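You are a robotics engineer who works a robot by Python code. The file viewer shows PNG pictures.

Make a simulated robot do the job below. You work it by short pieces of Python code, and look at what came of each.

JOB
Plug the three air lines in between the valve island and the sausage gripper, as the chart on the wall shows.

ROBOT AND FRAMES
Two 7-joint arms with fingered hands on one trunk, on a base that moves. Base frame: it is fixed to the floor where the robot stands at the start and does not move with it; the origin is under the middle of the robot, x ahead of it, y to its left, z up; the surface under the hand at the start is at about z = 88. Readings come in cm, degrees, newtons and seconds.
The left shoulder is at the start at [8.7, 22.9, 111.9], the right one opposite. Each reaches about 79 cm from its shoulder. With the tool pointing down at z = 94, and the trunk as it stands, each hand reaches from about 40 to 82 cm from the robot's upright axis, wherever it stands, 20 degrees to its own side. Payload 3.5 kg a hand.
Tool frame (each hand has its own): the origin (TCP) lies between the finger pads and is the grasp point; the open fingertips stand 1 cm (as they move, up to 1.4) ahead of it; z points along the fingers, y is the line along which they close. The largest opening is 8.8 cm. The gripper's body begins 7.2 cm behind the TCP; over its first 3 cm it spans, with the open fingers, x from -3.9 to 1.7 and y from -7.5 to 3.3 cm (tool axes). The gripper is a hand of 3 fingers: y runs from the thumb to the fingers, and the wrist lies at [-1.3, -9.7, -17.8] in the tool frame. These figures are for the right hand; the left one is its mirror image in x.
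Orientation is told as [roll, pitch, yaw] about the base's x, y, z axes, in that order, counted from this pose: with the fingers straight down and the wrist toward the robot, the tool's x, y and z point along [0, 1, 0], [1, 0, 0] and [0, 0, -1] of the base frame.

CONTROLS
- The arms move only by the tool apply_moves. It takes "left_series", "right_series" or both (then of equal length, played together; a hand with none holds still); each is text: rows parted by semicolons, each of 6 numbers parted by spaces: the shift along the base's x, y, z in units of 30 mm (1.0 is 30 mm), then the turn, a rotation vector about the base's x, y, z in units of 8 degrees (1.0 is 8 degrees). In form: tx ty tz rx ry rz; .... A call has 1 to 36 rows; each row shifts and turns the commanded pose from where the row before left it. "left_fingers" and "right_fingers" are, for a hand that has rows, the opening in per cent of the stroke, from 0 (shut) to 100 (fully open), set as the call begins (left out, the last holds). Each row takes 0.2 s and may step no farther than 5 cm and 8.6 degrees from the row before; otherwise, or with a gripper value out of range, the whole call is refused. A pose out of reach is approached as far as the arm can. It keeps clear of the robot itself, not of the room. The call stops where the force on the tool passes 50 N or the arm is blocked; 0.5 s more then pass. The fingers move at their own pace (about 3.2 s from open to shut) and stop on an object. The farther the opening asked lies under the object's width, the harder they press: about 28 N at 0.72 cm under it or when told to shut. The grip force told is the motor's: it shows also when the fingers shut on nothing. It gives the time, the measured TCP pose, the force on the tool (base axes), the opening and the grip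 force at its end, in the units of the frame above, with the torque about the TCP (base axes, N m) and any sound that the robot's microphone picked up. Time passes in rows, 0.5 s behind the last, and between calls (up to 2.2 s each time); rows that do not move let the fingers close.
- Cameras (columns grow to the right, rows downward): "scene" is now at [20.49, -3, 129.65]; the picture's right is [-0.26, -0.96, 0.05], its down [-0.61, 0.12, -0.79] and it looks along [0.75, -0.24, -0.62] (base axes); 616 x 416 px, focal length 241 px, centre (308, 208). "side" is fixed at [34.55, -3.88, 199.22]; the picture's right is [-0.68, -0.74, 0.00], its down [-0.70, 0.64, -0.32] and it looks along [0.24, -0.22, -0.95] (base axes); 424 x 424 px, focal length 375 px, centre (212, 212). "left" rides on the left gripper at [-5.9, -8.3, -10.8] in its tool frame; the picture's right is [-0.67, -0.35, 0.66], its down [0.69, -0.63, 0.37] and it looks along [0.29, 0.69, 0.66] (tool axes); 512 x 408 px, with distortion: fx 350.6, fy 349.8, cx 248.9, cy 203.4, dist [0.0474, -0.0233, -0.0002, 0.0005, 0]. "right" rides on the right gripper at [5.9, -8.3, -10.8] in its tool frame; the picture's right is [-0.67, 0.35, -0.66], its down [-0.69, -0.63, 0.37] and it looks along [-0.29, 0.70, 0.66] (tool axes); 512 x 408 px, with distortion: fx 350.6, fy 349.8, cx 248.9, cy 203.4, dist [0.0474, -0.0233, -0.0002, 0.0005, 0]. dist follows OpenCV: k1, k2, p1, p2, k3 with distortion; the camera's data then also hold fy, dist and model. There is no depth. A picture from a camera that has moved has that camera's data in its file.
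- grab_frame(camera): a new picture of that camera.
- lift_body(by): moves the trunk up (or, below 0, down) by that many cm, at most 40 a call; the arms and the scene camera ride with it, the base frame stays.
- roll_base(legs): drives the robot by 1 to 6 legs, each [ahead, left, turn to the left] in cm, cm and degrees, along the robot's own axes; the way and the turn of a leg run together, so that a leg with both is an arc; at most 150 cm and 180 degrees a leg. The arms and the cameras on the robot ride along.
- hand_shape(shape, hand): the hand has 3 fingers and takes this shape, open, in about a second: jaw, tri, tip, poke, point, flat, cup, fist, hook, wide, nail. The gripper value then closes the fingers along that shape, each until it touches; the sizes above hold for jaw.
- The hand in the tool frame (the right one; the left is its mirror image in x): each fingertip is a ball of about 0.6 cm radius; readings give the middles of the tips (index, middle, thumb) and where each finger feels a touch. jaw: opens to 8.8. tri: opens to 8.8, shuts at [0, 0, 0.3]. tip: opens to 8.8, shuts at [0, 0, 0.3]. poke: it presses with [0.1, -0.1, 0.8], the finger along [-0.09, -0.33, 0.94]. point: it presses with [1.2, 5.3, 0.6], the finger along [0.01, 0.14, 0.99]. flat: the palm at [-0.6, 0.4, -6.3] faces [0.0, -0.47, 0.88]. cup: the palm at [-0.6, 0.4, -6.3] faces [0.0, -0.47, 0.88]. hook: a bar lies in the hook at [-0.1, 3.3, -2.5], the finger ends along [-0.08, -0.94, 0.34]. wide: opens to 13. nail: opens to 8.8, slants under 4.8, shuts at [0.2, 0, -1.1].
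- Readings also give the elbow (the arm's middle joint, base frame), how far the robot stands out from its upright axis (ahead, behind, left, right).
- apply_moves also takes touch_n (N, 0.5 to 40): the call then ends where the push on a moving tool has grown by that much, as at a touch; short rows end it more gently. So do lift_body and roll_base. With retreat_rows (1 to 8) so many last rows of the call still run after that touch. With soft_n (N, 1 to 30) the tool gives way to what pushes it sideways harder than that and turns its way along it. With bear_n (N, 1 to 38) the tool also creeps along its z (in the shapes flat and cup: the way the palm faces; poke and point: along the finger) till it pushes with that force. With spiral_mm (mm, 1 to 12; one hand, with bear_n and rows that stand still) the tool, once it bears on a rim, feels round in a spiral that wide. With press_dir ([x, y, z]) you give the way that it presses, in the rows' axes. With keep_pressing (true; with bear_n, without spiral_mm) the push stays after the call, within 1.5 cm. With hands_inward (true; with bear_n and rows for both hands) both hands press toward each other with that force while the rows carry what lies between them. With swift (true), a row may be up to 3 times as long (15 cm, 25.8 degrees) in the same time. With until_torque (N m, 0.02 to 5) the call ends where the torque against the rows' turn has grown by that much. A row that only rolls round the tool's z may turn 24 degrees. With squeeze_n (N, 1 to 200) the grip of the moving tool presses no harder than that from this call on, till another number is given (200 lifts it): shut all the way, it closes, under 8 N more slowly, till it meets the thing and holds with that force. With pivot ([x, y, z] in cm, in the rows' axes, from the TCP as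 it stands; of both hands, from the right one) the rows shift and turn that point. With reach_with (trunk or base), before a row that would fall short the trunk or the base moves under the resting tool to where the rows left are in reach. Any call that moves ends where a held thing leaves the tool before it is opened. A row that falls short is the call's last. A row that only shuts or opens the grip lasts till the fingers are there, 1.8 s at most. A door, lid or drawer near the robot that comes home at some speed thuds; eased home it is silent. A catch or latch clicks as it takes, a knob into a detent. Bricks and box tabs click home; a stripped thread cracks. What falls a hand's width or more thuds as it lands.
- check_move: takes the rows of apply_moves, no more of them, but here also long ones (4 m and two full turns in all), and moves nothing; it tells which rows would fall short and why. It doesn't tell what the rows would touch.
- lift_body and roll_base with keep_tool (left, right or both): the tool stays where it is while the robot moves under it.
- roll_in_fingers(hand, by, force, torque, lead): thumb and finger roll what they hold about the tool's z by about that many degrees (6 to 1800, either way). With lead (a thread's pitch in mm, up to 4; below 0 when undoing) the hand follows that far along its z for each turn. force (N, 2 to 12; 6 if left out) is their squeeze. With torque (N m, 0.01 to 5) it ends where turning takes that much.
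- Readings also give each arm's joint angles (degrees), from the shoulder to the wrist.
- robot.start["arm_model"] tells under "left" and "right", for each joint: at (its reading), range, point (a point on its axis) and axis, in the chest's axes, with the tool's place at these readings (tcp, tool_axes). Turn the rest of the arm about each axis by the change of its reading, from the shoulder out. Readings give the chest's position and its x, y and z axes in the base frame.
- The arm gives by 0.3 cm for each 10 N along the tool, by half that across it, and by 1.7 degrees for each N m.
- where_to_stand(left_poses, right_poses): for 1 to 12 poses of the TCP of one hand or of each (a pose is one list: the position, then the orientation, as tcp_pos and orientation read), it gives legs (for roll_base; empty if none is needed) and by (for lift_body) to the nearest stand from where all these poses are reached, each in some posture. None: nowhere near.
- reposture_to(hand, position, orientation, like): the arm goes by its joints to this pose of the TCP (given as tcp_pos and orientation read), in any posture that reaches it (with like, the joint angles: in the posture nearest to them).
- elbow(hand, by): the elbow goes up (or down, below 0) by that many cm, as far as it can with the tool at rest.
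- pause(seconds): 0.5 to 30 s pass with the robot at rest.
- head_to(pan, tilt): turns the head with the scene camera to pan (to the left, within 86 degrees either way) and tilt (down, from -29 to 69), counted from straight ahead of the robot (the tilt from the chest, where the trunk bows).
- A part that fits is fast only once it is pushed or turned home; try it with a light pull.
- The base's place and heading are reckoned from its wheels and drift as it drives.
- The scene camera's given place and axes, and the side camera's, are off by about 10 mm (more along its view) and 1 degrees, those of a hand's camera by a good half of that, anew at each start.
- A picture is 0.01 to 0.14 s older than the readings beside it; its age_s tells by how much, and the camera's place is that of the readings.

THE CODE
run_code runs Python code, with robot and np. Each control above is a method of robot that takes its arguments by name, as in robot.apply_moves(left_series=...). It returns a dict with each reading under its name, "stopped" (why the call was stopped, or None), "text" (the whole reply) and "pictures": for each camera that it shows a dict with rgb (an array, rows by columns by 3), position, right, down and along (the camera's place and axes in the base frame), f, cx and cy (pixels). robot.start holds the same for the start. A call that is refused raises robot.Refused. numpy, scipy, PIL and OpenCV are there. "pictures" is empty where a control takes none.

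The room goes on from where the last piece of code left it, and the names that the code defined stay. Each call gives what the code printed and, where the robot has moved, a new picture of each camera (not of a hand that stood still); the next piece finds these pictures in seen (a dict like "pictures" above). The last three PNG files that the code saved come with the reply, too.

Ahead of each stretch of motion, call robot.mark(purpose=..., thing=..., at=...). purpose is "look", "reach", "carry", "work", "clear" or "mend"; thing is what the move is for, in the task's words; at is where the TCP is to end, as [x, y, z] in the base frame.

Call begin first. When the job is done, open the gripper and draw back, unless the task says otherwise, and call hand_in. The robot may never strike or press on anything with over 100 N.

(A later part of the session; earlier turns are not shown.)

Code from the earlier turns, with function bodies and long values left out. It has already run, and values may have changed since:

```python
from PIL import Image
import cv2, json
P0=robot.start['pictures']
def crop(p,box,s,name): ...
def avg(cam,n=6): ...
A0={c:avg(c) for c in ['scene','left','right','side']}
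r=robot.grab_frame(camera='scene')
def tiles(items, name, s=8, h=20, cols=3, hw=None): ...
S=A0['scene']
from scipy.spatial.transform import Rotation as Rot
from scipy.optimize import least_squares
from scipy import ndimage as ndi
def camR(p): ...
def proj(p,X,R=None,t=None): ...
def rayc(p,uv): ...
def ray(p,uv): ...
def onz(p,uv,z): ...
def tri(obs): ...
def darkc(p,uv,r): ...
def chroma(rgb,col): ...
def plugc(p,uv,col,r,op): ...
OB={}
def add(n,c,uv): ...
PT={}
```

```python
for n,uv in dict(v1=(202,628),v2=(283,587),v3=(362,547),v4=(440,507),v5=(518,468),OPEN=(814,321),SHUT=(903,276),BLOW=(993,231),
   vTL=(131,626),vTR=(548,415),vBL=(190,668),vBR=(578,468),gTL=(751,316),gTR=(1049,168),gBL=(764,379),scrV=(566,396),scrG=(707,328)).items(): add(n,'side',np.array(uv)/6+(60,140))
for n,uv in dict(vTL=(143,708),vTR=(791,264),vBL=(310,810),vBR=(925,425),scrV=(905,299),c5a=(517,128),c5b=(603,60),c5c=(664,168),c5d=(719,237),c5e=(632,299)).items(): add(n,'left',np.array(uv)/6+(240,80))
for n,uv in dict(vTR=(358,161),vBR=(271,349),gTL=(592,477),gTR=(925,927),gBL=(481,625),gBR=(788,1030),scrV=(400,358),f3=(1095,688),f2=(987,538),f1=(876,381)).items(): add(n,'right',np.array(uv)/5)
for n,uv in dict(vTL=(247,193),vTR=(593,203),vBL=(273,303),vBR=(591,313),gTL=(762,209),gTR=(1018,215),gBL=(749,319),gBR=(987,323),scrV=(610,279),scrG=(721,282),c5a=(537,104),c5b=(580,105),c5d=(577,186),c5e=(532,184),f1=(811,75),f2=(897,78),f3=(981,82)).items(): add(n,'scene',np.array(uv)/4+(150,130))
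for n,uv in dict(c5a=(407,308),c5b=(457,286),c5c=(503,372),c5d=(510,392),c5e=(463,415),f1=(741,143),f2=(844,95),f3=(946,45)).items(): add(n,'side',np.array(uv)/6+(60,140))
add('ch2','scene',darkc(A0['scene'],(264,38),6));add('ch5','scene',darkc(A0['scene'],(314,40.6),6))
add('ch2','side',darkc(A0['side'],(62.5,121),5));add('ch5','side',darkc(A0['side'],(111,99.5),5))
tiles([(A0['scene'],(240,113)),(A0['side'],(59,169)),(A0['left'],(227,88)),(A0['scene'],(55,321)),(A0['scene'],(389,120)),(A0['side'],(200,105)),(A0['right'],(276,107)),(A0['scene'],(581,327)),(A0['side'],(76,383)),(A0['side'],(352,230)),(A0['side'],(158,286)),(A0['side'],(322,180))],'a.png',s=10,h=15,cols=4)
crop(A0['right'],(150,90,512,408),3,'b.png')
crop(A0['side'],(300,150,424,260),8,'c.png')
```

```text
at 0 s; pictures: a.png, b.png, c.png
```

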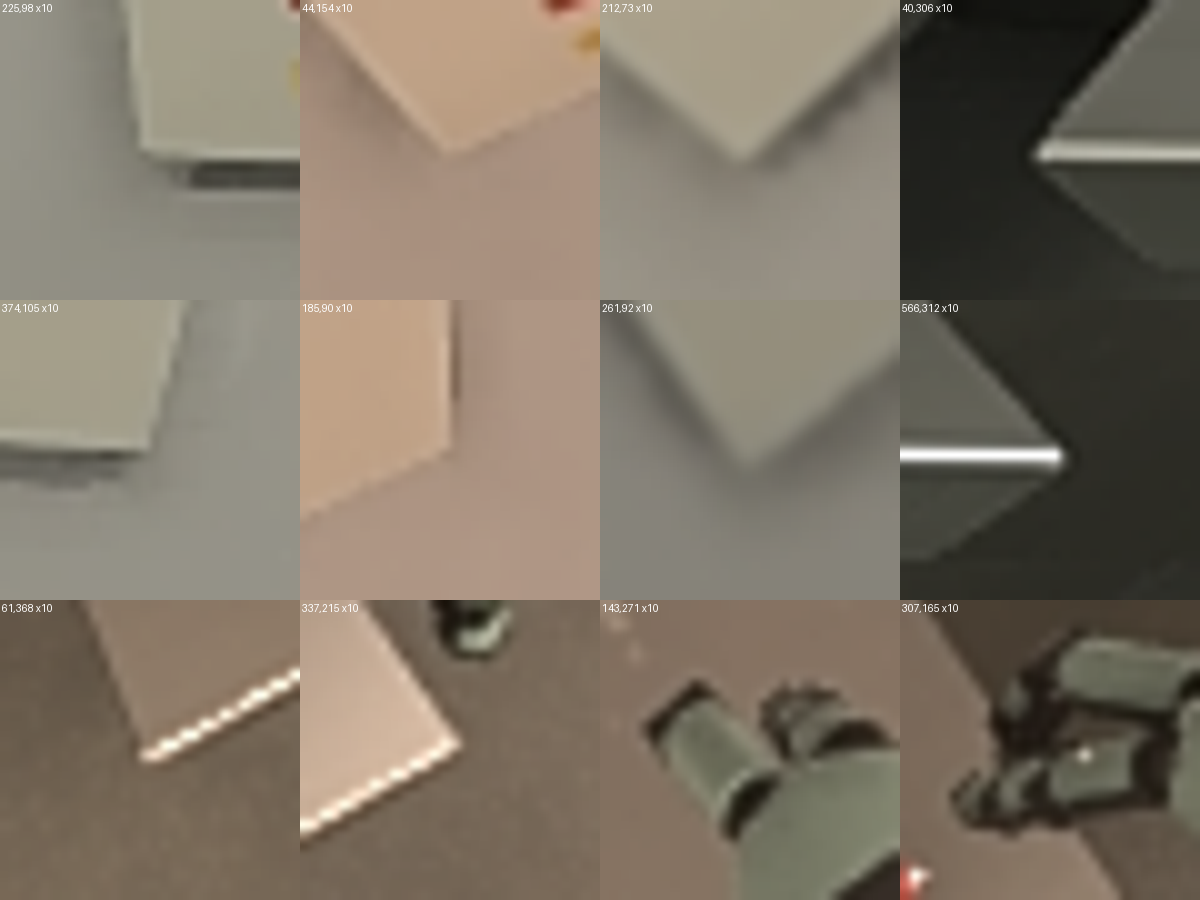

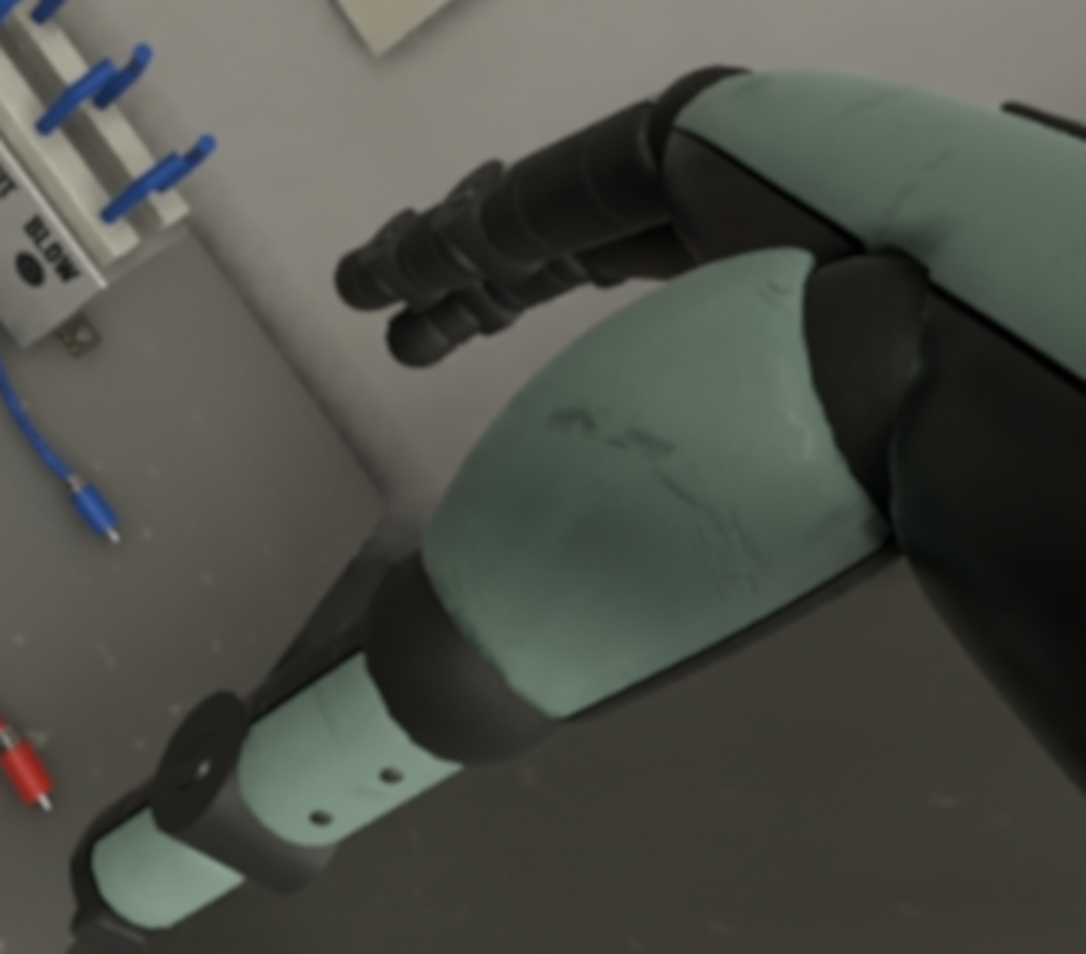

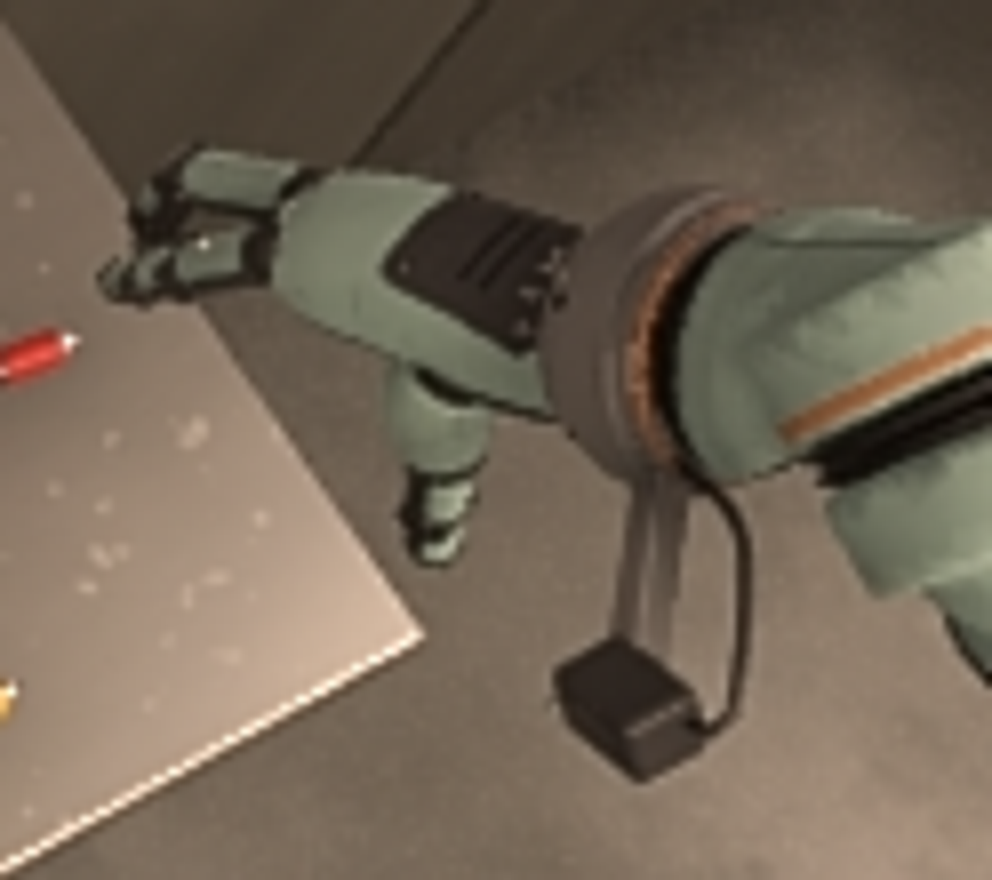

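```python
add('chBL','scene',(239.3,113.0));add('chBL','side',(59.0,169.7));add('chBL','left',(226.3,89.6))
add('chBR','scene',(388.8,120.0));add('chBR','side',(200.0,104.9));add('chBR','right',(275.9,108.9))
add('tFL','scene',(53.5,321.2));add('tFL','side',(75.3,383.9));add('tFR','scene',(582.3,327.7));add('tFR','side',(353.0,229.2))
R0=np.array([[0,1,0],[1,0,0],[0,0,-1.]]).T
def toolR(o): return Rot.from_euler('xyz',o,degrees=True).as_matrix()@R0
def ori(R): return Rot.from_matrix(R@R0.T).as_euler('xyz',degrees=True)
def pose(r,h): return np.array(r[h+'_tcp_pos'],float),toolR(r[h+'_orientation'])
def tipsW(r,h):
    p,R=pose(r,h); return p+np.array(r[h+'_fingertips'])@R.T
st=robot.start
for h in ['left','right']: print(h,proj(A0[h],tipsW(st,h)))
print(proj(A0['scene'],tipsW(st,'left')),proj(A0['scene'],tipsW(st,'right')))
OBS=[]  # cam,pic,name(or xyz),uv,sigma,epoch
for n,o in OB.items():
    for c,uv in o.items():
        OBS.append((c,A0[c],n,uv,0.3 if n in PT else 0.6,0))
CAMS=['scene','side','left','right']
VP=['v1','v2','v3','v4','v5'];GP=['OPEN','SHUT','BLOW']
CAL={c:np.zeros(6) for c in CAMS}; DR=np.zeros(3); CUR_EP=0
def calpose(c,p,d):
    R=camR(p); return R@Rot.from_rotvec(np.radians(d[:3])).as_matrix(), np.array(p['position'])+R@d[3:]
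def cal(c,p):
    R,t=calpose(c,p,CAL[c]); q=dict(p); q['right'],q['down'],q['along']=R.T; q['position']=t; return q
EXTRA=[]
def BA(verbose=True):
    global DR
    names=sorted({o[2] for o in OBS if isinstance(o[2],str)})
    for n in names:
        if n not in PT:
            ob=[(cal(o[0],o[1]),o[3]) for o in OBS if isinstance(o[2],str) and o[2]==n]
            PT[n]=tri(ob)[0] if len(ob)>1 else onz(ob[0][0],ob[0][1],88.8)
    pics={}
    for o in OBS: pics.setdefault(id(o[1]),[]).append(o)
    pics=list(pics.values()); npic=len(pics)
    x0=np.concatenate([CAL[c] for c in CAMS]+[DR]+[PT[n] for n in names]+[np.zeros(6*npic)])
    def f(x,det=False):
        cl={c:x[6*i:6*i+6] for i,c in enumerate(CAMS)}; dr=x[24:27]
        P={n:x[27+3*i:30+3*i] for i,n in enumerate(names)}
        jit=x[27+3*len(names):].reshape(-1,6)
        Rd=Rot.from_euler('z',dr[2],degrees=True).as_matrix()
        r=[];D=[]
        for j,os_ in zip(jit,pics):
            c,p=os_[0][:2]; R,t=calpose(c,p,cl[c]+j)
            X=np.array([(P[o[2]] if o[5]==CUR_EP else Rd@P[o[2]]+[dr[0],dr[1],0]) if isinstance(o[2],str) else o[2] for o in os_])
            e=proj(p,X,R,t)-np.array([o[3] for o in os_])
            r+=list((e/np.array([o[4] for o in os_])[:,None]).ravel())
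            r+=list(j[:3]/0.06)+list(j[3:]/0.04)
            if det: D+=[(o[0],o[2],ee) for o,ee in zip(os_,e) if np.linalg.norm(ee)>2.5*o[4]]
        if det: return D
        for c in CAMS:
            k=1 if c in('scene','side') else .55
            r+=list(cl[c][:3]/(.7*k))+list(cl[c][3:]/(np.array([.7,.7,1.2])*k))
        r+=list(dr/[1,1,1])
        for G in (VP,GP):
            for i in range(1,len(G)-1): r+=list((P[G[i-1]]+P[G[i+1]]-2*P[G[i]])/0.01)
            r.append((P[G[0]][2]-P[G[-1]][2])/0.01)
        r.append((P['v3'][2]-P['SHUT'][2])/0.1)
        for G,s in ((['bL','rL','yL','bR','rR','yR'],.08),(['vBL','vBR','gBL','gBR','tFL','tFR'],.1),(['vTL','vTR'],.05)):
            z=np.array([P[n][2] for n in G]); r+=list((z-z.mean())/s)
        for a,b in (('vTL','vBL'),('vTR','vBR'),('gTL','gBL'),('gTR','gBR')): r+=list((P[a]-P[b])[:2]/.1)
        for e in EXTRA: r+=list(np.atleast_1d(e(P)))
        return np.array(r)
    s=least_squares(f,x0,loss='soft_l1',f_scale=2.5)
    for i,c in enumerate(CAMS): CAL[c]=s.x[6*i:6*i+6]
    DR=s.x[24:27]
    for i,n in enumerate(names): PT[n]=s.x[27+3*i:30+3*i]
    sd=np.sqrt(np.diag(np.linalg.pinv(s.jac.T@s.jac)))
    print('cost',s.cost,len(s.fun)-len(s.x),'drift',DR)
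    for c in CAMS: print(c,CAL[c])
    for i,n in enumerate(names):
        if verbose is True or n in verbose: print(n,PT[n],sd[27+3*i:30+3*i])
    print('outliers',f(s.x,True))
for uv,X in zip([(362,279),(417,337)],tipsW(st,'right')): OBS.append(('right',A0['right'],X,np.array(uv)/3+(150,90),3,0))
BA()
for a,b in (('v1','v5'),('OPEN','BLOW'),('v1','BLOW'),('tFL','tFR')):
    d=PT[a]-PT[b]; print(a,b,np.linalg.norm(d),np.degrees(np.arctan2(d[1],d[0]))-90)
tiles([(A0['left'],(220,200)),(A0['scene'],(232,30)),(A0['scene'],(590,50))],'a.png',s=7,h=30)
```

```text
left [[226.98 191.38]
 [212.5  208.81]
 [315.86 390.92]]
right [[270.34 192.  ]
 [287.34 208.17]
 [188.3  392.06]]
[[239.52  32.7 ]
 [224.63  33.84]
 [240.07  43.21]] [[586.26  58.51]
 [591.61  59.7 ]
 [733.99  74.34]]
cost 38.89406393835518 151 drift [ 0. -0. -0.]
scene [ 0.1  -0.7  -0.02 -0.26  0.13  1.41]
side [-0.22  0.03 -0.38  0.03 -0.09  0.37]
left [-0.06  0.18 -0.33 -0.07  0.07 -0.6 ]
right [-0.08  0.04  0.84 -0.04  0.3   0.26]
BLOW [ 66.46 -38.89  92.46] [0.67 0.26 0.73]
OPEN [ 68.93 -28.72  92.46] [0.69 0.22 0.73]
SHUT [ 67.69 -33.81  92.46] [0.68 0.23 0.73]
bL [77.51 16.91 88.44] [0.82 0.64 0.78]
bR [ 60.19 -50.66  88.46] [0.62 0.37 0.79]
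c5a [ 79.85 -13.12  99.81] [0.85 0.32 0.69]
c5b [ 79.09 -15.74  99.93] [0.83 0.3  0.69]
c5c [ 74.18 -14.58 100.28] [0.79 0.29 0.73]
c5d [ 74.66 -14.59  96.56] [0.78 0.29 0.73]
c5e [ 75.27 -12.    96.58] [0.79 0.32 0.73]
ch2 [ 91.99 -10.66 124.84] [0.94 0.37 0.42]
ch5 [ 89.08 -22.29 124.86] [0.91 0.3  0.42]
chBL [ 93.85  -2.73 107.11] [1.   0.44 0.6 ]
chBR [ 83.81 -44.46 107.08] [0.88 0.33 0.59]
f1 [ 74.26 -29.65 103.41] [0.75 0.23 0.62]
f2 [ 72.94 -35.04 103.39] [0.74 0.24 0.62]
f3 [ 71.71 -40.43 103.34] [0.73 0.27 0.62]
gBL [ 69.72 -25.71  87.7 ] [0.71 0.23 0.8 ]
gBR [ 65.76 -41.98  87.71] [0.67 0.29 0.8 ]
gTL [ 69.76 -25.74  96.52] [0.7  0.23 0.7 ]
gTR [ 65.79 -41.96  96.57] [0.67 0.29 0.7 ]
rL [71.87 10.31 88.47] [0.74 0.55 0.78]
rR [ 46.83 -54.86  88.47] [0.49 0.42 0.79]
scrG [ 73.86 -25.32  87.9 ] [0.81 0.3  0.87]
scrV [ 75.78 -17.4   87.99] [0.8  0.28 0.83]
tFL [50.75 30.8  87.64] [0.55 0.79 0.8 ]
tFR [ 28.91 -57.86  87.65] [0.4 0.5 0.8]
v1 [76.88  3.57 92.42] [0.79 0.47 0.74]
v2 [75.88 -0.52 92.42] [0.77 0.42 0.74]
v3 [74.88 -4.6  92.42] [0.76 0.38 0.74]
v4 [73.88 -8.68 92.42] [0.75 0.34 0.74]
v5 [ 72.88 -12.75  92.42] [0.73 0.3  0.74]
vBL [77.48  5.81 87.69] [0.81 0.51 0.8 ]
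vBR [ 72.37 -15.22  87.68] [0.73 0.29 0.8 ]
vTL [77.48  5.81 96.48] [0.8  0.5  0.69]
vTR [ 72.39 -15.2   96.48] [0.73 0.28 0.69]
yL [56.55 24.73 88.52] [0.59 0.71 0.79]
yR [ 38.47 -42.71  88.48] [0.41 0.28 0.78]
outliers [('right', 'v4', array([-0.22, -1.56])), ('right', 'v5', array([0.34, 0.69]))]
v1 v5 16.802635863430616 -13.765768184668474
OPEN BLOW 10.461128622970408 -13.653574207757075
v1 BLOW 43.71535098755418 -13.78916763359041
tFL tFR 91.30536938476463 -13.838853681634319
at 0 s; pictures: a.png
```

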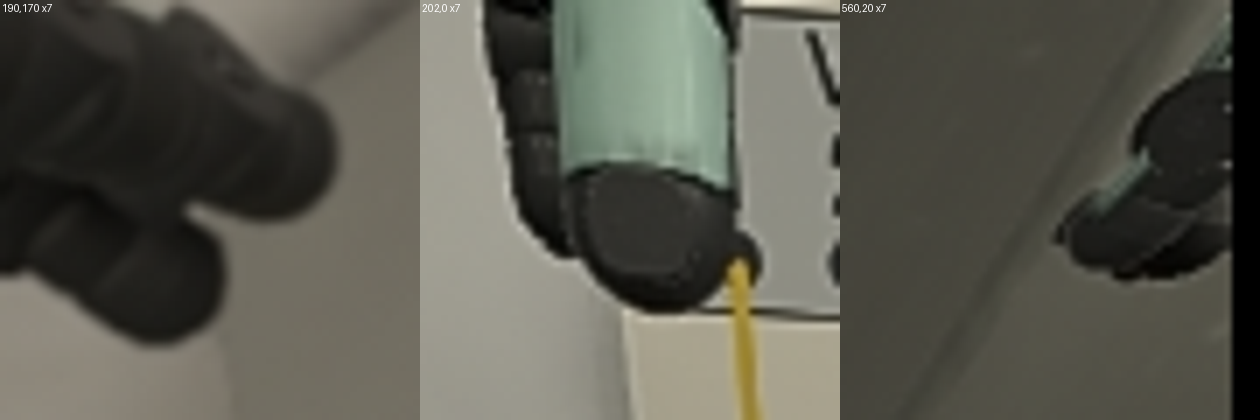

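```python
TH=-13.8
def setframe(th):
    global EX,EY,TH
    TH=th; EX=np.array([np.cos(np.radians(th)),np.sin(np.radians(th)),0]);EY=np.cross([0,0,1],EX)
setframe(TH); EZ=np.array([0,0,1.])
def T(X): X=np.array(X); return np.stack([X@EX,X@EY,X@EZ],-1)
def gR(h,a,t):
    a=np.array(a,float);a/=np.linalg.norm(a); up=EZ-a*a[2]; up/=np.linalg.norm(up)
    c,s=np.cos(np.radians(t)),np.sin(np.radians(t))
    z=-up*c+a*s; x=(a*c+up*s)*(1 if h=='left' else -1); return np.array([x,np.cross(z,x),z]).T
def P6(p,R): return [float(round(v,2)) for v in list(p)+list(ori(R))]
for t in (10,17,25):
    Lp=[P6(PT[n],gR('left',EY,t)) for n in('bL','rL','yL')]+[P6(PT[n]-1.5*EX,gR('left',EX,t)) for n in('v4','v3','v1')]
    Rp=[P6(PT[n],gR('right',-EY,t)) for n in('bR','rR','yR')]+[P6(PT[n]-1.5*EX,gR('right',EX,t)) for n in('OPEN','BLOW','SHUT')]
    print(t,robot.where_to_stand(left_poses=Lp,right_poses=Rp))
    for i in range(3): print('  ',i,robot.where_to_stand(left_poses=Lp[i::3],right_poses=Rp[i::3])['text'].replace('\n',' '))
print(Lp);print(Rp)
for n in PT: print(n,T(PT[n]),end='; ')
crop(A0['side'],(120,270,424,424),4,'a.png')
crop(A0['scene'],(100,300,520,416),3,'b.png')
```

```text
10 {'stopped': None, 'text': 'legs: [[22.5, -15.0, 0.0], [0.0, 0.0, -15.0]]\nby: 20.0', 'legs': [[22.5, -15.0, 0.0], [0.0, 0.0, -15.0]], 'by': 20.0, 'pictures': {}}
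   0 legs: [[22.5, 0.0, 0.0]] by: 0.0
   1 legs: [[15.0, -7.5, 0.0]] by: -10.0
   2 legs: [[22.5, 7.5, 0.0]] by: 10.0
17 {'stopped': None, 'text': 'legs: [[22.5, -15.0, 0.0], [0.0, 0.0, -15.0]]\nby: 20.0', 'legs': [[22.5, -15.0, 0.0], [0.0, 0.0, -15.0]], 'by': 20.0, 'pictures': {}}
   0 legs: [[15.0, -7.5, 0.0]] by: -10.0
   1 legs: [[15.0, 0.0, 0.0]] by: -10.0
   2 legs: [[30.0, 15.0, 0.0]] by: 10.0
25 {'stopped': None, 'text': 'legs: [[15.0, -15.0, 0.0], [0.0, 0.0, -15.0]]\nby: 10.0', 'legs': [[15.0, -15.0, 0.0], [0.0, 0.0, -15.0]], 'by': 10.0, 'pictures': {}}
   0 legs: [[15.0, -7.5, 0.0]] by: 0.0
   1 legs: [[15.0, -7.5, 0.0]] by: 0.0
   2 legs: [[30.0, 15.0, 0.0]] by: 10.0
[[77.51, 16.91, 88.44, 25.0, -0.0, -13.8], [71.87, 10.31, 88.47, 25.0, -0.0, -13.8], [56.55, 24.73, 88.52, 25.0, -0.0, -13.8], [72.42, -8.32, 92.42, 25.0, 0.0, -103.8], [73.42, -4.24, 92.42, 25.0, 0.0, -103.8], [75.42, 3.92, 92.42, 25.0, 0.0, -103.8]]
[[60.19, -50.66, 88.46, -25.0, 0.0, -13.8], [46.83, -54.86, 88.47, -25.0, 0.0, -13.8], [38.47, -42.71, 88.48, -25.0, 0.0, -13.8], [67.47, -28.37, 92.46, -25.0, 0.0, 76.2], [65.0, -38.53, 92.46, -25.0, 0.0, 76.2], [66.23, -33.45, 92.46, -25.0, 0.0, 76.2]]
v1 [73.81 21.8  92.42]; v2 [73.81 17.6  92.42]; v3 [73.81 13.39 92.42]; v4 [73.82  9.19 92.42]; v5 [73.82  5.   92.42]; OPEN [ 73.79 -11.45  92.46]; SHUT [ 73.8  -16.68  92.46]; BLOW [ 73.81 -21.92  92.46]; bL [71.24 34.91 88.44]; rL [67.34 27.15 88.47]; yL [49.02 37.51 88.52]; bR [ 70.54 -34.84  88.46]; rR [ 58.57 -42.11  88.47]; yR [ 47.55 -32.3   88.48]; c5a [80.67  6.31 99.81]; c5b [80.57  3.58 99.93]; c5c [ 75.52   3.54 100.28]; c5d [75.99  3.64 96.56]; c5e [75.96  6.3  96.58]; ch2 [ 91.87  11.59 124.84]; ch5 [ 91.83  -0.4  124.86]; chBL [ 91.8   19.73 107.11]; chBR [ 92.   -23.19 107.08]; f1 [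 79.19 -11.08 103.41]; f2 [ 79.19 -16.63 103.39]; f3 [ 79.29 -22.15 103.34]; gBL [73.84 -8.34 87.7 ]; gBR [ 73.87 -25.08  87.71]; gTL [73.89 -8.36 96.52]; gTR [ 73.9  -25.06  96.57]; scrG [77.77 -6.97 87.9 ]; scrV [77.75  1.18 87.99]; tFL [41.94 42.01 87.64]; tFR [ 41.88 -49.29  87.65]; vBL [73.86 24.12 87.69]; vBR [73.91  2.48 87.68]; vTL [73.86 24.13 96.48]; vTR [73.93  2.51 96.48];
at 0 s; pictures: scene, side, a.png, b.png
```

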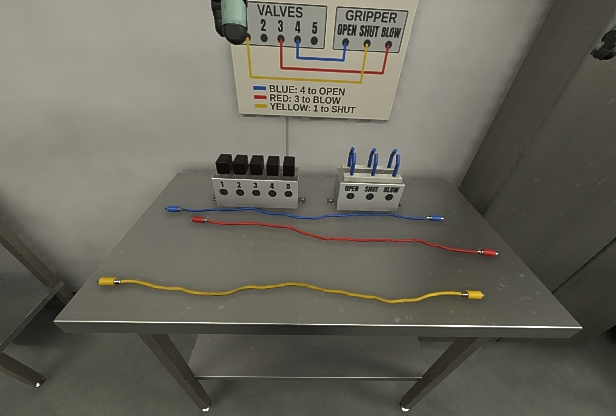

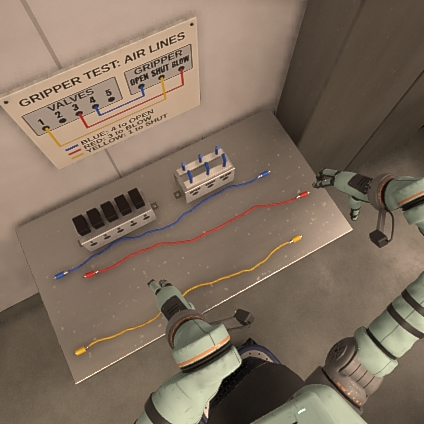

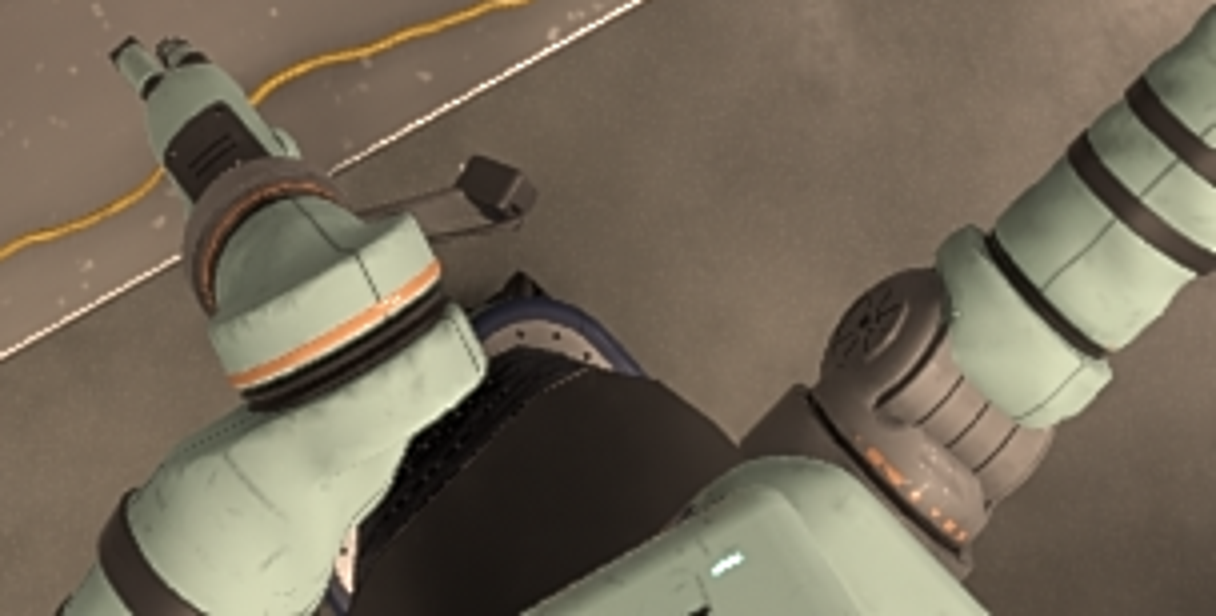

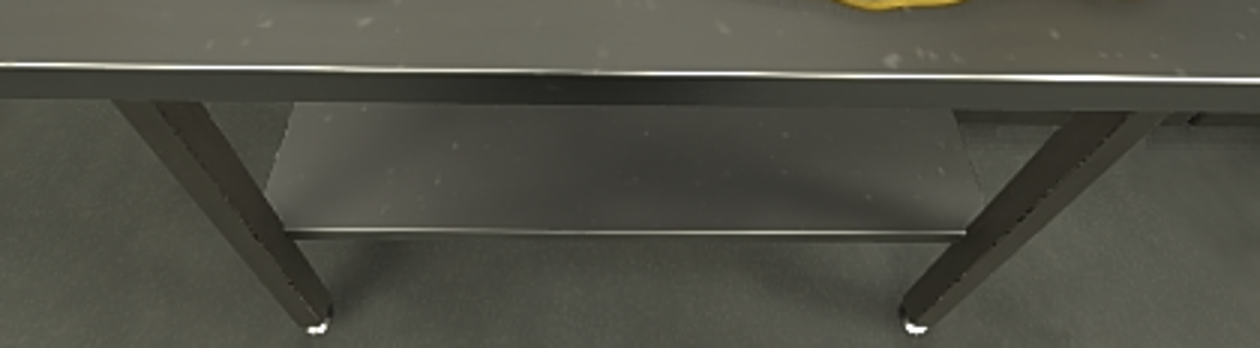

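```python
AM=robot.start['arm_model']
def fk(h,q,pts=False):
    m=AM[h]; R=np.eye(3);t=np.zeros(3);J=[]
    for i in range(7):
        a=np.array(m['axis'][i]);a/=np.linalg.norm(a);p=np.array(m['point'][i])
        J.append((R@p+t,R@a))
        Ri=cv2.Rodrigues(a*np.radians(q[i]-m['at'][i]))[0]
        t=t+R@(p-Ri@p);R=R@Ri
    p=R@np.array(m['tcp'])+t; Rt=R@np.array(m['tool_axes']).T
    return (p,Rt,J) if pts else (p,Rt)
def chest(r): return np.array(r['chest position']),np.array(r['chest axes']).T
cp,cR=chest(st)
for h in AM:
    p,R=fk(h,AM[h]['at']); print(cp+cR@p,ori(cR@R))
def ik(h,p,R,ch,q0,it=60):
    cp,cR=ch; p=cR.T@(p-cp);R=cR.T@R; q=np.array(q0,float); rg=np.array(AM[h]['range']); mid=rg.mean(1);hw=(rg[:,1]-rg[:,0])/2
    for k in range(it):
        pp,RR,J=fk(h,q,True)
        e=np.r_[p-pp,20*Rot.from_matrix(R@RR.T).as_rotvec()]
        if np.linalg.norm(e)<0.03 and k>2: break
        Jm=np.array([np.r_[np.cross(a,pp-o),20*a] for o,a in J]).T
        Ji=Jm.T@np.linalg.inv(Jm@Jm.T+1.0*np.eye(6))
        dq=Ji@e+(np.eye(7)-Ji@Jm)@(-0.1*((q-mid)/hw)**5)*(k<3)
        dq*=min(1,0.2/np.abs(dq).max())
        q=np.clip(q+np.degrees(dq),rg[:,0],rg[:,1])
    return q,np.linalg.norm(e),cp+cR@J[3][0]
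def interp(a,b,n):
    rv=Rot.from_matrix(b[1]@a[1].T).as_rotvec()
    return [(a[0]+(b[0]-a[0])*s,Rot.from_rotvec(rv*s).as_matrix()@a[1]) for s in np.arange(1,n+1)/n]
def sim(adv,side,t,dz=0):
    Rz=Rot.from_euler('z',TH,degrees=True).as_matrix(); off=adv*EX+side*EY+dz*EZ
    ch=(Rz@cp+off,Rz@cR)
    for h,s,seq in(('left',1,['bL','v4','rL','v3','yL','v1']),('right',-1,['bR','OPEN','rR','BLOW','yR','SHUT'])):
        q=AM[h]['at'];p,R=fk(h,q);cur=(ch[0]+ch[1]@p,ch[1]@R)
        for i,n in enumerate(seq):
            tg=(PT[n],gR(h,s*EY,t)) if i%2==0 else (PT[n]-1.5*EX,gR(h,EX,t))
            me=0
            for p,R in interp(cur,tg,12): q,e,el=ik(h,p,R,ch,q,25);me=max(me,e)
            print(' ',n,q.round(),round(e,1),round(me,1),T(el).round());cur=tg
for adv in (13,17):
    print(adv);sim(adv,0,17)
print(T(onz(cal('scene',A0['scene']),(206,410),0)),T(onz(cal('scene',A0['scene']),(405,410),0)))
for z in (15,20,25): print(T(onz(cal('scene',A0['scene']),(300,378),z)))
for z in (5,15,25): print(onz(cal('side',A0['side']),(250,338),z),onz(cal('side',A0['side']),(255,344),z))
```

```text
[ 42.48  -3.38 128.86] [-0.05 -0.09 -0.  ]
[ 36.81 -40.52 128.46] [-0.13 -0.19  0.11]
13
  bL [ 91.  81. -88. 106.  73. -71.  76.] 0.0 0.0 [ 40.  48. 114.]
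  v4 [ 90.  56. -70.  89. 121. -59. -34.] 0.0 0.0 [ 48.  39. 110.]
  rL [ 88.  75. -81. 118.  75. -89.  94.] 0.0 0.0 [ 42.  46. 113.]
  v3 [ 85.  61. -65.  89. 124. -63. -38.] 0.0 0.0 [ 47.  42. 109.]
  yL [ 58. 119. -68. 144.  57. -68.  92.] 6.5 6.5 [ 22.  52. 121.]
  v1 [ 75.  67. -54.  87. 131. -72. -46.] 0.0 4.1 [ 43.  45. 108.]
  bR [-52. 147.  43.  98.  77. -46.  79.] 0.2 0.2 [ 40. -41. 122.]
  OPEN [-66. 147.  74.  80. 155. -45. -63.] 11.4 11.4 [ 41. -42. 119.]
  rR [-32. 117.  25. 123.  66. -55.  77.] 0.0 6.8 [ 27. -51. 120.]
  BLOW [-66. 147.  71.  75. 164. -54. -76.] 5.1 5.1 [ 41. -42. 119.]
  yR [ -9. 147. -11. 144. 164.  52. -59.] 12.4 12.4 [ 31. -41. 131.]
  SHUT [-66. 147.  70.  78. 163. -49. -72.] 7.2 9.3 [ 41. -42. 119.]
17
  bL [ 91.  86. -90. 116.  71. -73.  81.] 0.0 0.0 [ 41.  49. 115.]
  v4 [ 92.  62. -75. 100. 118. -54. -28.] 0.0 0.0 [ 51.  41. 112.]
  rL [ 89.  79. -83. 127.  75. -92. 100.] 0.0 0.0 [ 44.  48. 114.]
  v3 [ 86.  67. -69. 101. 121. -57. -33.] 0.0 0.0 [ 49.  44. 111.]
  yL [ 53. 132. -69. 144.  47. -58.  95.] 13.8 13.8 [ 22.  49. 125.]
  v1 [ 64.  69. -41.  98. 125. -76. -38.] 0.0 11.0 [ 45.  47. 105.]
  bR [-43. 145.  33. 109.  71. -46.  89.] 0.0 0.0 [ 42. -42. 124.]
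  OPEN [-66. 147.  75.  91. 146. -40. -56.] 6.3 6.3 [ 45. -42. 119.]
  rR [-27. 102.  25. 132.  67. -68.  72.] 0.0 1.9 [ 26. -53. 115.]
  BLOW [-66. 144.  67.  88. 162. -48. -75.] 0.0 0.0 [ 44. -43. 119.]
  yR [  1. 147. -22. 144. 164.  56. -66.] 18.4 18.4 [ 32. -41. 132.]
  SHUT [-66. 147.  71.  90. 155. -43. -66.] 1.4 15.1 [ 45. -42. 119.]
[49.06 37.86  0.  ] [ 48.93 -45.61   0.  ]
[55.91 -0.42 15.  ]
[54.4  -0.31 20.  ]
[52.89 -0.2  25.  ]
[ 22.15 -18.49   5.  ] [ 18.52 -18.36   5.  ]
[ 22.8  -17.74  15.  ] [ 19.35 -17.62  15.  ]
[ 23.44 -17.    25.  ] [ 20.19 -16.88  25.  ]
at 0 s; pictures: none, as the robot has not moved
```

```python
def sim(adv,side,t,dz=0,q00=(80,65,-70,90,80,-70,70)):
    Rz=Rot.from_euler('z',TH,degrees=True).as_matrix(); off=adv*EX+side*EY+dz*EZ
    ch=(Rz@cp+off,Rz@cR)
    for h,s,seq in(('left',1,['bL','v4','rL','v3','yL','v1']),('right',-1,['bR','OPEN','rR','BLOW','yR','SHUT'])):
        q=q00;p,R=fk(h,q);cur=(ch[0]+ch[1]@p,ch[1]@R)
        for i,n in enumerate(seq):
            tg=(PT[n],gR(h,s*EY,t)) if i%2==0 else (PT[n]-1.5*EX,gR(h,EX,t))
            me=0
            for p,R in interp(cur,tg,12): q,e,el=ik(h,p,R,ch,q,25);me=max(me,e)
            print(' ',n,q.round(),round(e,1),round(me,1),T(el).round());cur=tg
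for adv,dz in ((3,0),(6,0),(8,0),(8,10)):
    print(adv,dz);sim(adv,0,17,dz)
```

```text
3 0
  bL [ 82.  63. -69.  76.  75. -73.  56.] 0.0 0.0 [ 36.  43. 109.]
  v4 [ 88.  34. -50.  48. 121. -81. -48.] 0.0 0.0 [ 42.  30. 106.]
  rL [ 80.  60. -65.  91.  73. -89.  74.] 0.0 0.0 [ 36.  42. 107.]
  v3 [ 86.  38. -46.  49. 122. -85. -50.] 0.0 0.0 [ 41.  32. 106.]
  yL [ 52.  99. -50. 132.  70. -78.  81.] 0.0 0.0 [ 19.  53. 114.]
  v1 [ 83.  44. -43.  45. 128. -91. -57.] 0.0 0.0 [ 40.  35. 106.]
  bR [ 82.  64. -69.  79.  75. -74.  57.] 0.0 0.0 [ 35. -43. 109.]
  OPEN [ 87.  37. -49.  49. 122. -82. -49.] 0.0 0.0 [ 42. -31. 106.]
  rR [ 61.  88. -55. 107.  73. -71.  61.] 0.0 0.0 [ 24. -52. 111.]
  BLOW [ 83.  45. -43.  45. 128. -91. -57.] 0.0 0.0 [ 40. -35. 106.]
  yR [ 55.  91. -50. 138.  74. -95.  93.] 0.0 0.0 [ 22. -52. 111.]
  SHUT [ 84.  40. -43.  48. 123. -88. -52.] 0.0 0.0 [ 41. -33. 106.]
6 0
  bL [ 81.  68. -69.  86.  74. -75.  62.] 0.0 0.0 [ 37.  45. 109.]
  v4 [ 86.  42. -54.  63. 121. -76. -41.] 0.0 0.0 [ 44.  33. 106.]
  rL [ 80.  65. -68.  99.  74. -90.  80.] 0.0 0.0 [ 38.  44. 108.]
  v3 [ 83.  46. -51.  64. 123. -79. -44.] 0.0 0.0 [ 43.  36. 106.]
  yL [ 54. 105. -55. 138.  67. -75.  85.] 0.0 0.0 [ 20.  53. 116.]
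  v1 [ 79.  53. -48.  61. 130. -85. -52.] 0.0 0.0 [ 41.  39. 106.]
  bR [ 80.  69. -70.  88.  74. -76.  63.] 0.0 0.0 [ 36. -45. 109.]
  OPEN [ 85.  44. -53.  64. 123. -77. -43.] 0.0 0.0 [ 43. -35. 106.]
  rR [ 61.  94. -58. 114.  72. -69.  65.] 0.0 0.0 [ 25. -52. 113.]
  BLOW [ 79.  53. -48.  61. 130. -85. -52.] 0.0 0.0 [ 41. -39. 106.]
  yR [ 56.  96. -53. 144.  72. -93.  97.] 0.2 0.2 [ 24. -52. 113.]
  SHUT [ 80.  48. -47.  63. 124. -83. -46.] 0.0 0.0 [ 42. -37. 105.]
8 0
  bL [ 80.  71. -70.  92.  74. -76.  65.] 0.0 0.0 [ 37.  46. 110.]
  v4 [ 85.  46. -56.  71. 120. -73. -38.] 0.0 0.0 [ 45.  35. 107.]
  rL [ 81.  68. -69. 105.  75. -91.  84.] 0.0 0.0 [ 39.  45. 109.]
  v3 [ 82.  50. -54.  72. 123. -76. -41.] 0.0 0.0 [ 44.  38. 106.]
  yL [ 55. 109. -58. 142.  65. -73.  87.] 0.0 0.0 [ 21.  53. 117.]
  v1 [ 78.  57. -50.  69. 131. -81. -50.] 0.0 0.0 [ 42.  41. 106.]
  bR [ 79.  73. -70.  94.  74. -77.  67.] 0.0 0.0 [ 37. -47. 110.]
  OPEN [ 84.  48. -56.  72. 122. -74. -40.] 0.0 0.0 [ 44. -37. 107.]
  rR [ 61.  98. -60. 118.  71. -67.  68.] 0.0 0.0 [ 25. -52. 114.]
  BLOW [ 78.  57. -50.  69. 131. -81. -50.] 0.0 0.0 [ 42. -41. 106.]
  yR [ 54.  99. -52. 144.  71. -93. 100.] 3.2 3.2 [ 25. -53. 114.]
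  SHUT [ 78.  51. -47.  72. 123. -81. -43.] 0.0 0.8 [ 43. -39. 105.]
8 10
  bL [ 71.  65. -72.  86.  60. -66.  68.] 0.0 0.0 [ 38.  45. 115.]
  v4 [ 79.  42. -64.  67. 118. -60. -49.] 0.0 0.0 [ 45.  35. 113.]
  rL [ 68.  60. -68.  99.  59. -84.  83.] 0.0 0.0 [ 39.  44. 113.]
  v3 [ 76.  47. -61.  68. 121. -63. -53.] 0.0 0.0 [ 43.  37. 113.]
  yL [ 37.  94. -57. 135.  44. -74.  94.] 0.0 0.0 [ 24.  53. 120.]
  v1 [ 72.  54. -57.  66. 129. -68. -63.] 0.0 0.0 [ 41.  41. 113.]
  bR [ 70.  66. -72.  88.  60. -67.  69.] 0.0 0.0 [ 38. -45. 115.]
  OPEN [ 78.  45. -63.  68. 120. -61. -51.] 0.0 0.0 [ 44. -36. 113.]
  rR [ 50.  88. -61. 113.  52. -62.  74.] 0.0 0.0 [ 27. -52. 118.]
  BLOW [ 72.  54. -57.  65. 129. -69. -63.] 0.0 0.0 [ 41. -41. 113.]
  yR [ 37.  85. -55. 141.  49. -93. 101.] 0.0 0.0 [ 25. -53. 115.]
  SHUT [ 74.  49. -58.  68. 123. -66. -56.] 0.0 0.0 [ 43. -39. 112.]
at 0 s; pictures: none, as the robot has not moved
```

```python
def asif(p,R,adv,side=0):
    Rz=Rot.from_euler('z',TH,degrees=True).as_matrix(); off=adv*EX+side*EY
    return P6(Rz.T@(p-off),Rz.T@R)
t=17
for adv in (3,5,8,11):
    out=[]
    for h,s,seq in(('left',1,['bL','v4','rL','v3','yL','v1']),('right',-1,['bR','OPEN','rR','BLOW','yR','SHUT'])):
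        for i,n in enumerate(seq):
            tg=(PT[n],gR(h,s*EY,t)) if i%2==0 else (PT[n]-1.0*EX,gR(h,EX,t))
            r=robot.where_to_stand(**{h+'_poses':[asif(*tg,adv)]})
            out.append(f"{n}:{r['legs']},{r['by']}")
    print(adv,out)
for uv in ((440,338),(520,340),(600,345)): print(T(onz(cal('scene',A0['scene']),uv,0)))
crop(A0['scene'],(400,0,616,416),2.5,'a.png');crop(A0['side'],(230,0,424,300),3,'b.png')
```

```text
3 ['bL:[],-10.0', 'v4:[[7.5, 0.0, 0.0]],-10.0', 'rL:[],0.0', 'v3:[[7.5, 0.0, 0.0]],-10.0', 'yL:[],0.0', 'v1:[[7.5, 0.0, 0.0]],-10.0', 'bR:[],-10.0', 'OPEN:[[15.0, 0.0, 0.0]],0.0', 'rR:[],0.0', 'BLOW:[[15.0, 0.0, 0.0]],0.0', 'yR:[],0.0', 'SHUT:[[15.0, 0.0, 0.0]],0.0']
5 ['bL:[],-10.0', 'v4:[[7.5, 0.0, 0.0]],-10.0', 'rL:[],0.0', 'v3:[[7.5, 0.0, 0.0]],-10.0', 'yL:[],0.0', 'v1:[[7.5, 0.0, 0.0]],-10.0', 'bR:[],-10.0', 'OPEN:[[7.5, 0.0, 0.0]],-10.0', 'rR:[],0.0', 'BLOW:[[7.5, 0.0, 0.0]],-10.0', 'yR:[],0.0', 'SHUT:[[7.5, 0.0, 0.0]],-10.0']
8 ['bL:[],0.0', 'v4:[[7.5, 0.0, 0.0]],0.0', 'rL:[],0.0', 'v3:[[7.5, 0.0, 0.0]],0.0', 'yL:[],0.0', 'v1:[[7.5, 0.0, 0.0]],0.0', 'bR:[],0.0', 'OPEN:[[7.5, 0.0, 0.0]],0.0', 'rR:[],0.0', 'BLOW:[[7.5, 0.0, 0.0]],0.0', 'yR:[],0.0', 'SHUT:[[7.5, 0.0, 0.0]],0.0']
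11 ['bL:[],0.0', 'v4:[],-10.0', 'rL:[],0.0', 'v3:[],-10.0', 'yL:[],0.0', 'v1:[],-10.0', 'bR:[],0.0', 'OPEN:[],-10.0', 'rR:[],0.0', 'BLOW:[[7.5, 0.0, 0.0]],0.0', 'yR:[],10.0', 'SHUT:[],-10.0']
[ 78.61 -74.33   0.  ]
[  77.98 -117.6     0.  ]
[  75.82 -160.12    0.  ]
at 0 s; pictures: scene, side, a.png, b.png
```

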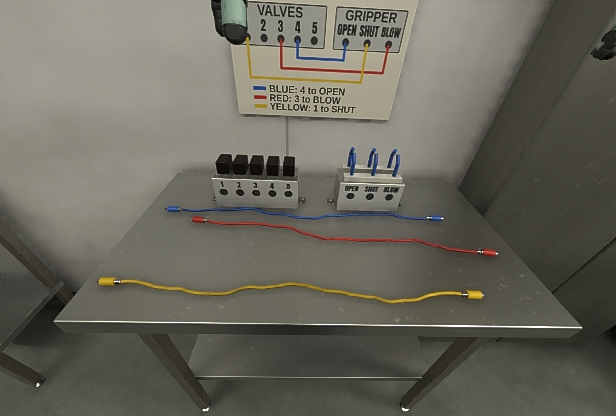

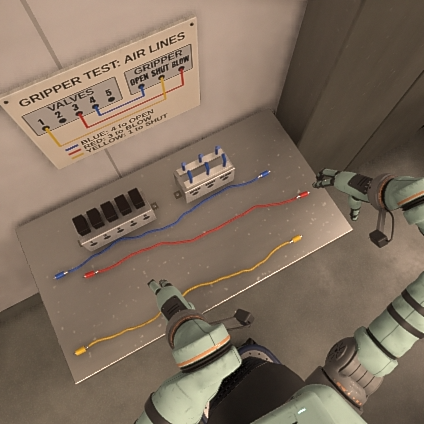

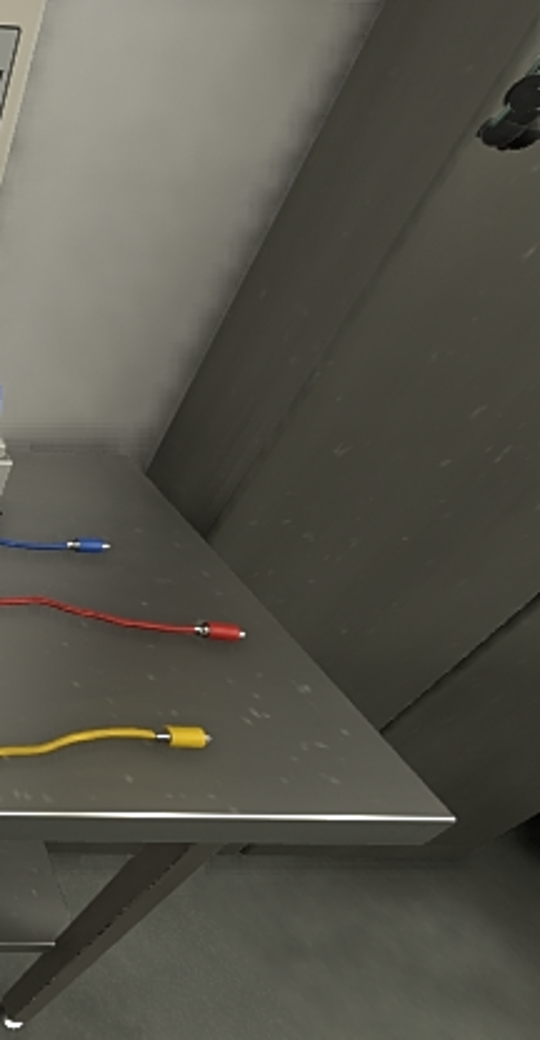

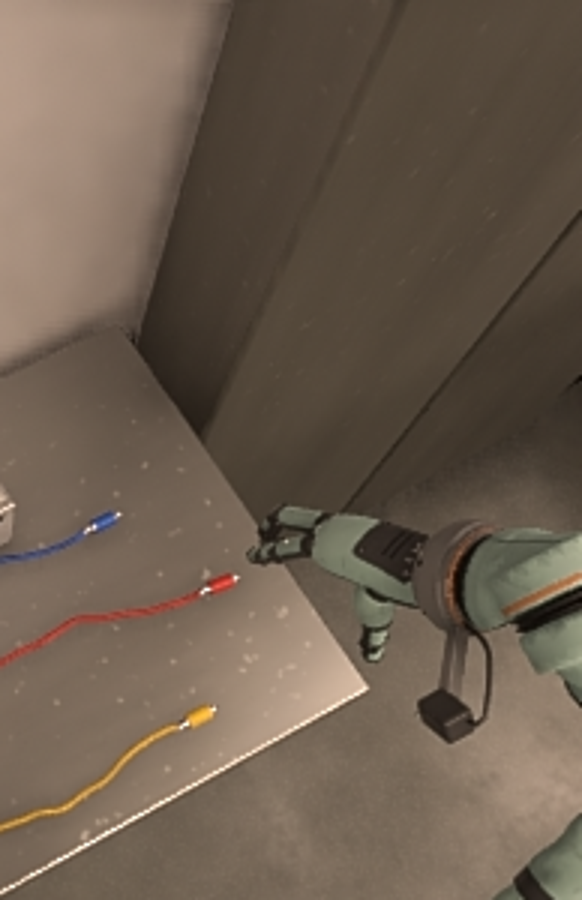

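```python
def rows_of(cur,poses):
    out=[]
    for p,R in poses:
        d=(p-cur[0])/3; rv=np.degrees(Rot.from_matrix(R@cur[1].T).as_rotvec())/8
        out.append(' '.join(f'{v:.4f}' for v in np.r_[d,rv])); cur=(p,R)
    return '; '.join(out)
def asif2(tg,adv):
    Rz=Rot.from_euler('z',TH,degrees=True).as_matrix()
    return (Rz.T@(tg[0]-adv*EX),Rz.T@tg[1])
for adv in (3,6,9,12):
    h='left';s=1
    ps=[asif2((PT[n],gR(h,s*EY,t)) if i%2==0 else (PT[n]-1.0*EX,gR(h,EX,t)),adv) for i,n in enumerate(['bL','v4','rL','v3','yL','v1'])]
    print(adv,robot.check_move(left_series=rows_of(pose(st,h),ps))['text'])
    h='right';s=-1
    ps=[asif2((PT[n],gR(h,s*EY,t)) if i%2==0 else (PT[n]-1.0*EX,gR(h,EX,t)),adv) for i,n in enumerate(['bR','OPEN','rR','BLOW','yR','SHUT'])]
    print(adv,robot.check_move(right_series=rows_of(pose(st,h),ps))['text'])
```

```text
3 every row is in reach
left fingertips at the last pose, as now bent (base frame): [[69.2, 17.0, 92.3], [70.6, 16.9, 92.6], [69.7, 26.9, 92.5]]
3 right hand would fall short: row 1, 2, 3, 4, 5, 6 (row 1: joint 1, 2 at its end (1 is at the shoulder); short by 6.3 cm and 3.0 degrees; another posture of the arm reaches the last pose; with reach_with the robot looks for a place from which the rows are in reach)
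right fingertips at the last pose, as now bent (base frame): [[69.1, -11.7, 92.3], [70.5, -11.6, 92.6], [69.6, -21.6, 92.5]]
6 every row is in reach
left fingertips at the last pose, as now bent (base frame): [[66.2, 17.0, 92.3], [67.6, 16.9, 92.6], [66.7, 26.9, 92.5]]
6 right hand would fall short: row 1, 2, 3, 4, 5, 6 (row 1: joint 1, 2 at its end (1 is at the shoulder); short by 3.3 cm and 1.0 degrees; another posture of the arm reaches the last pose; with reach_with the robot looks for a place from which the rows are in reach)
right fingertips at the last pose, as now bent (base frame): [[66.1, -11.7, 92.3], [67.5, -11.6, 92.6], [66.6, -21.6, 92.5]]
9 every row is in reach
left fingertips at the last pose, as now bent (base frame): [[63.2, 17.0, 92.3], [64.6, 16.9, 92.6], [63.7, 26.9, 92.5]]
9 right hand would fall short: row 1, 2, 3, 4, 5, 6 (row 1: joint 1, 2 at its end (1 is at the shoulder); short by 0.5 cm and 0.0 degrees; another posture of the arm reaches the last pose; with reach_with the robot looks for a place from which the rows are in reach)
right fingertips at the last pose, as now bent (base frame): [[63.1, -11.7, 92.3], [64.5, -11.6, 92.6], [63.6, -21.6, 92.5]]
12 left hand would fall short: row 6 (row 6: joint 1, 2, 5 at its end (1 is at the shoulder); short by 2.4 cm and 7.0 degrees; another posture of the arm reaches the last pose; with reach_with the robot looks for a place from which the rows are in reach)
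left fingertips at the last pose, as now bent (base frame): [[60.2, 17.0, 92.3], [61.6, 16.9, 92.6], [60.7, 26.9, 92.5]]
12 right hand would fall short: row 2, 3, 4, 5, 6 (row 2: joint 1, 2 at its end (1 is at the shoulder); short by 10.9 cm and 41.0 degrees; another posture of the arm reaches the last pose; with reach_with the robot looks for a place from which the rows are in reach)
right fingertips at the last pose, as now bent (base frame): [[60.1, -11.7, 92.3], [61.5, -11.6, 92.6], [60.6, -21.6, 92.5]]
at 0 s; pictures: scene, side
```

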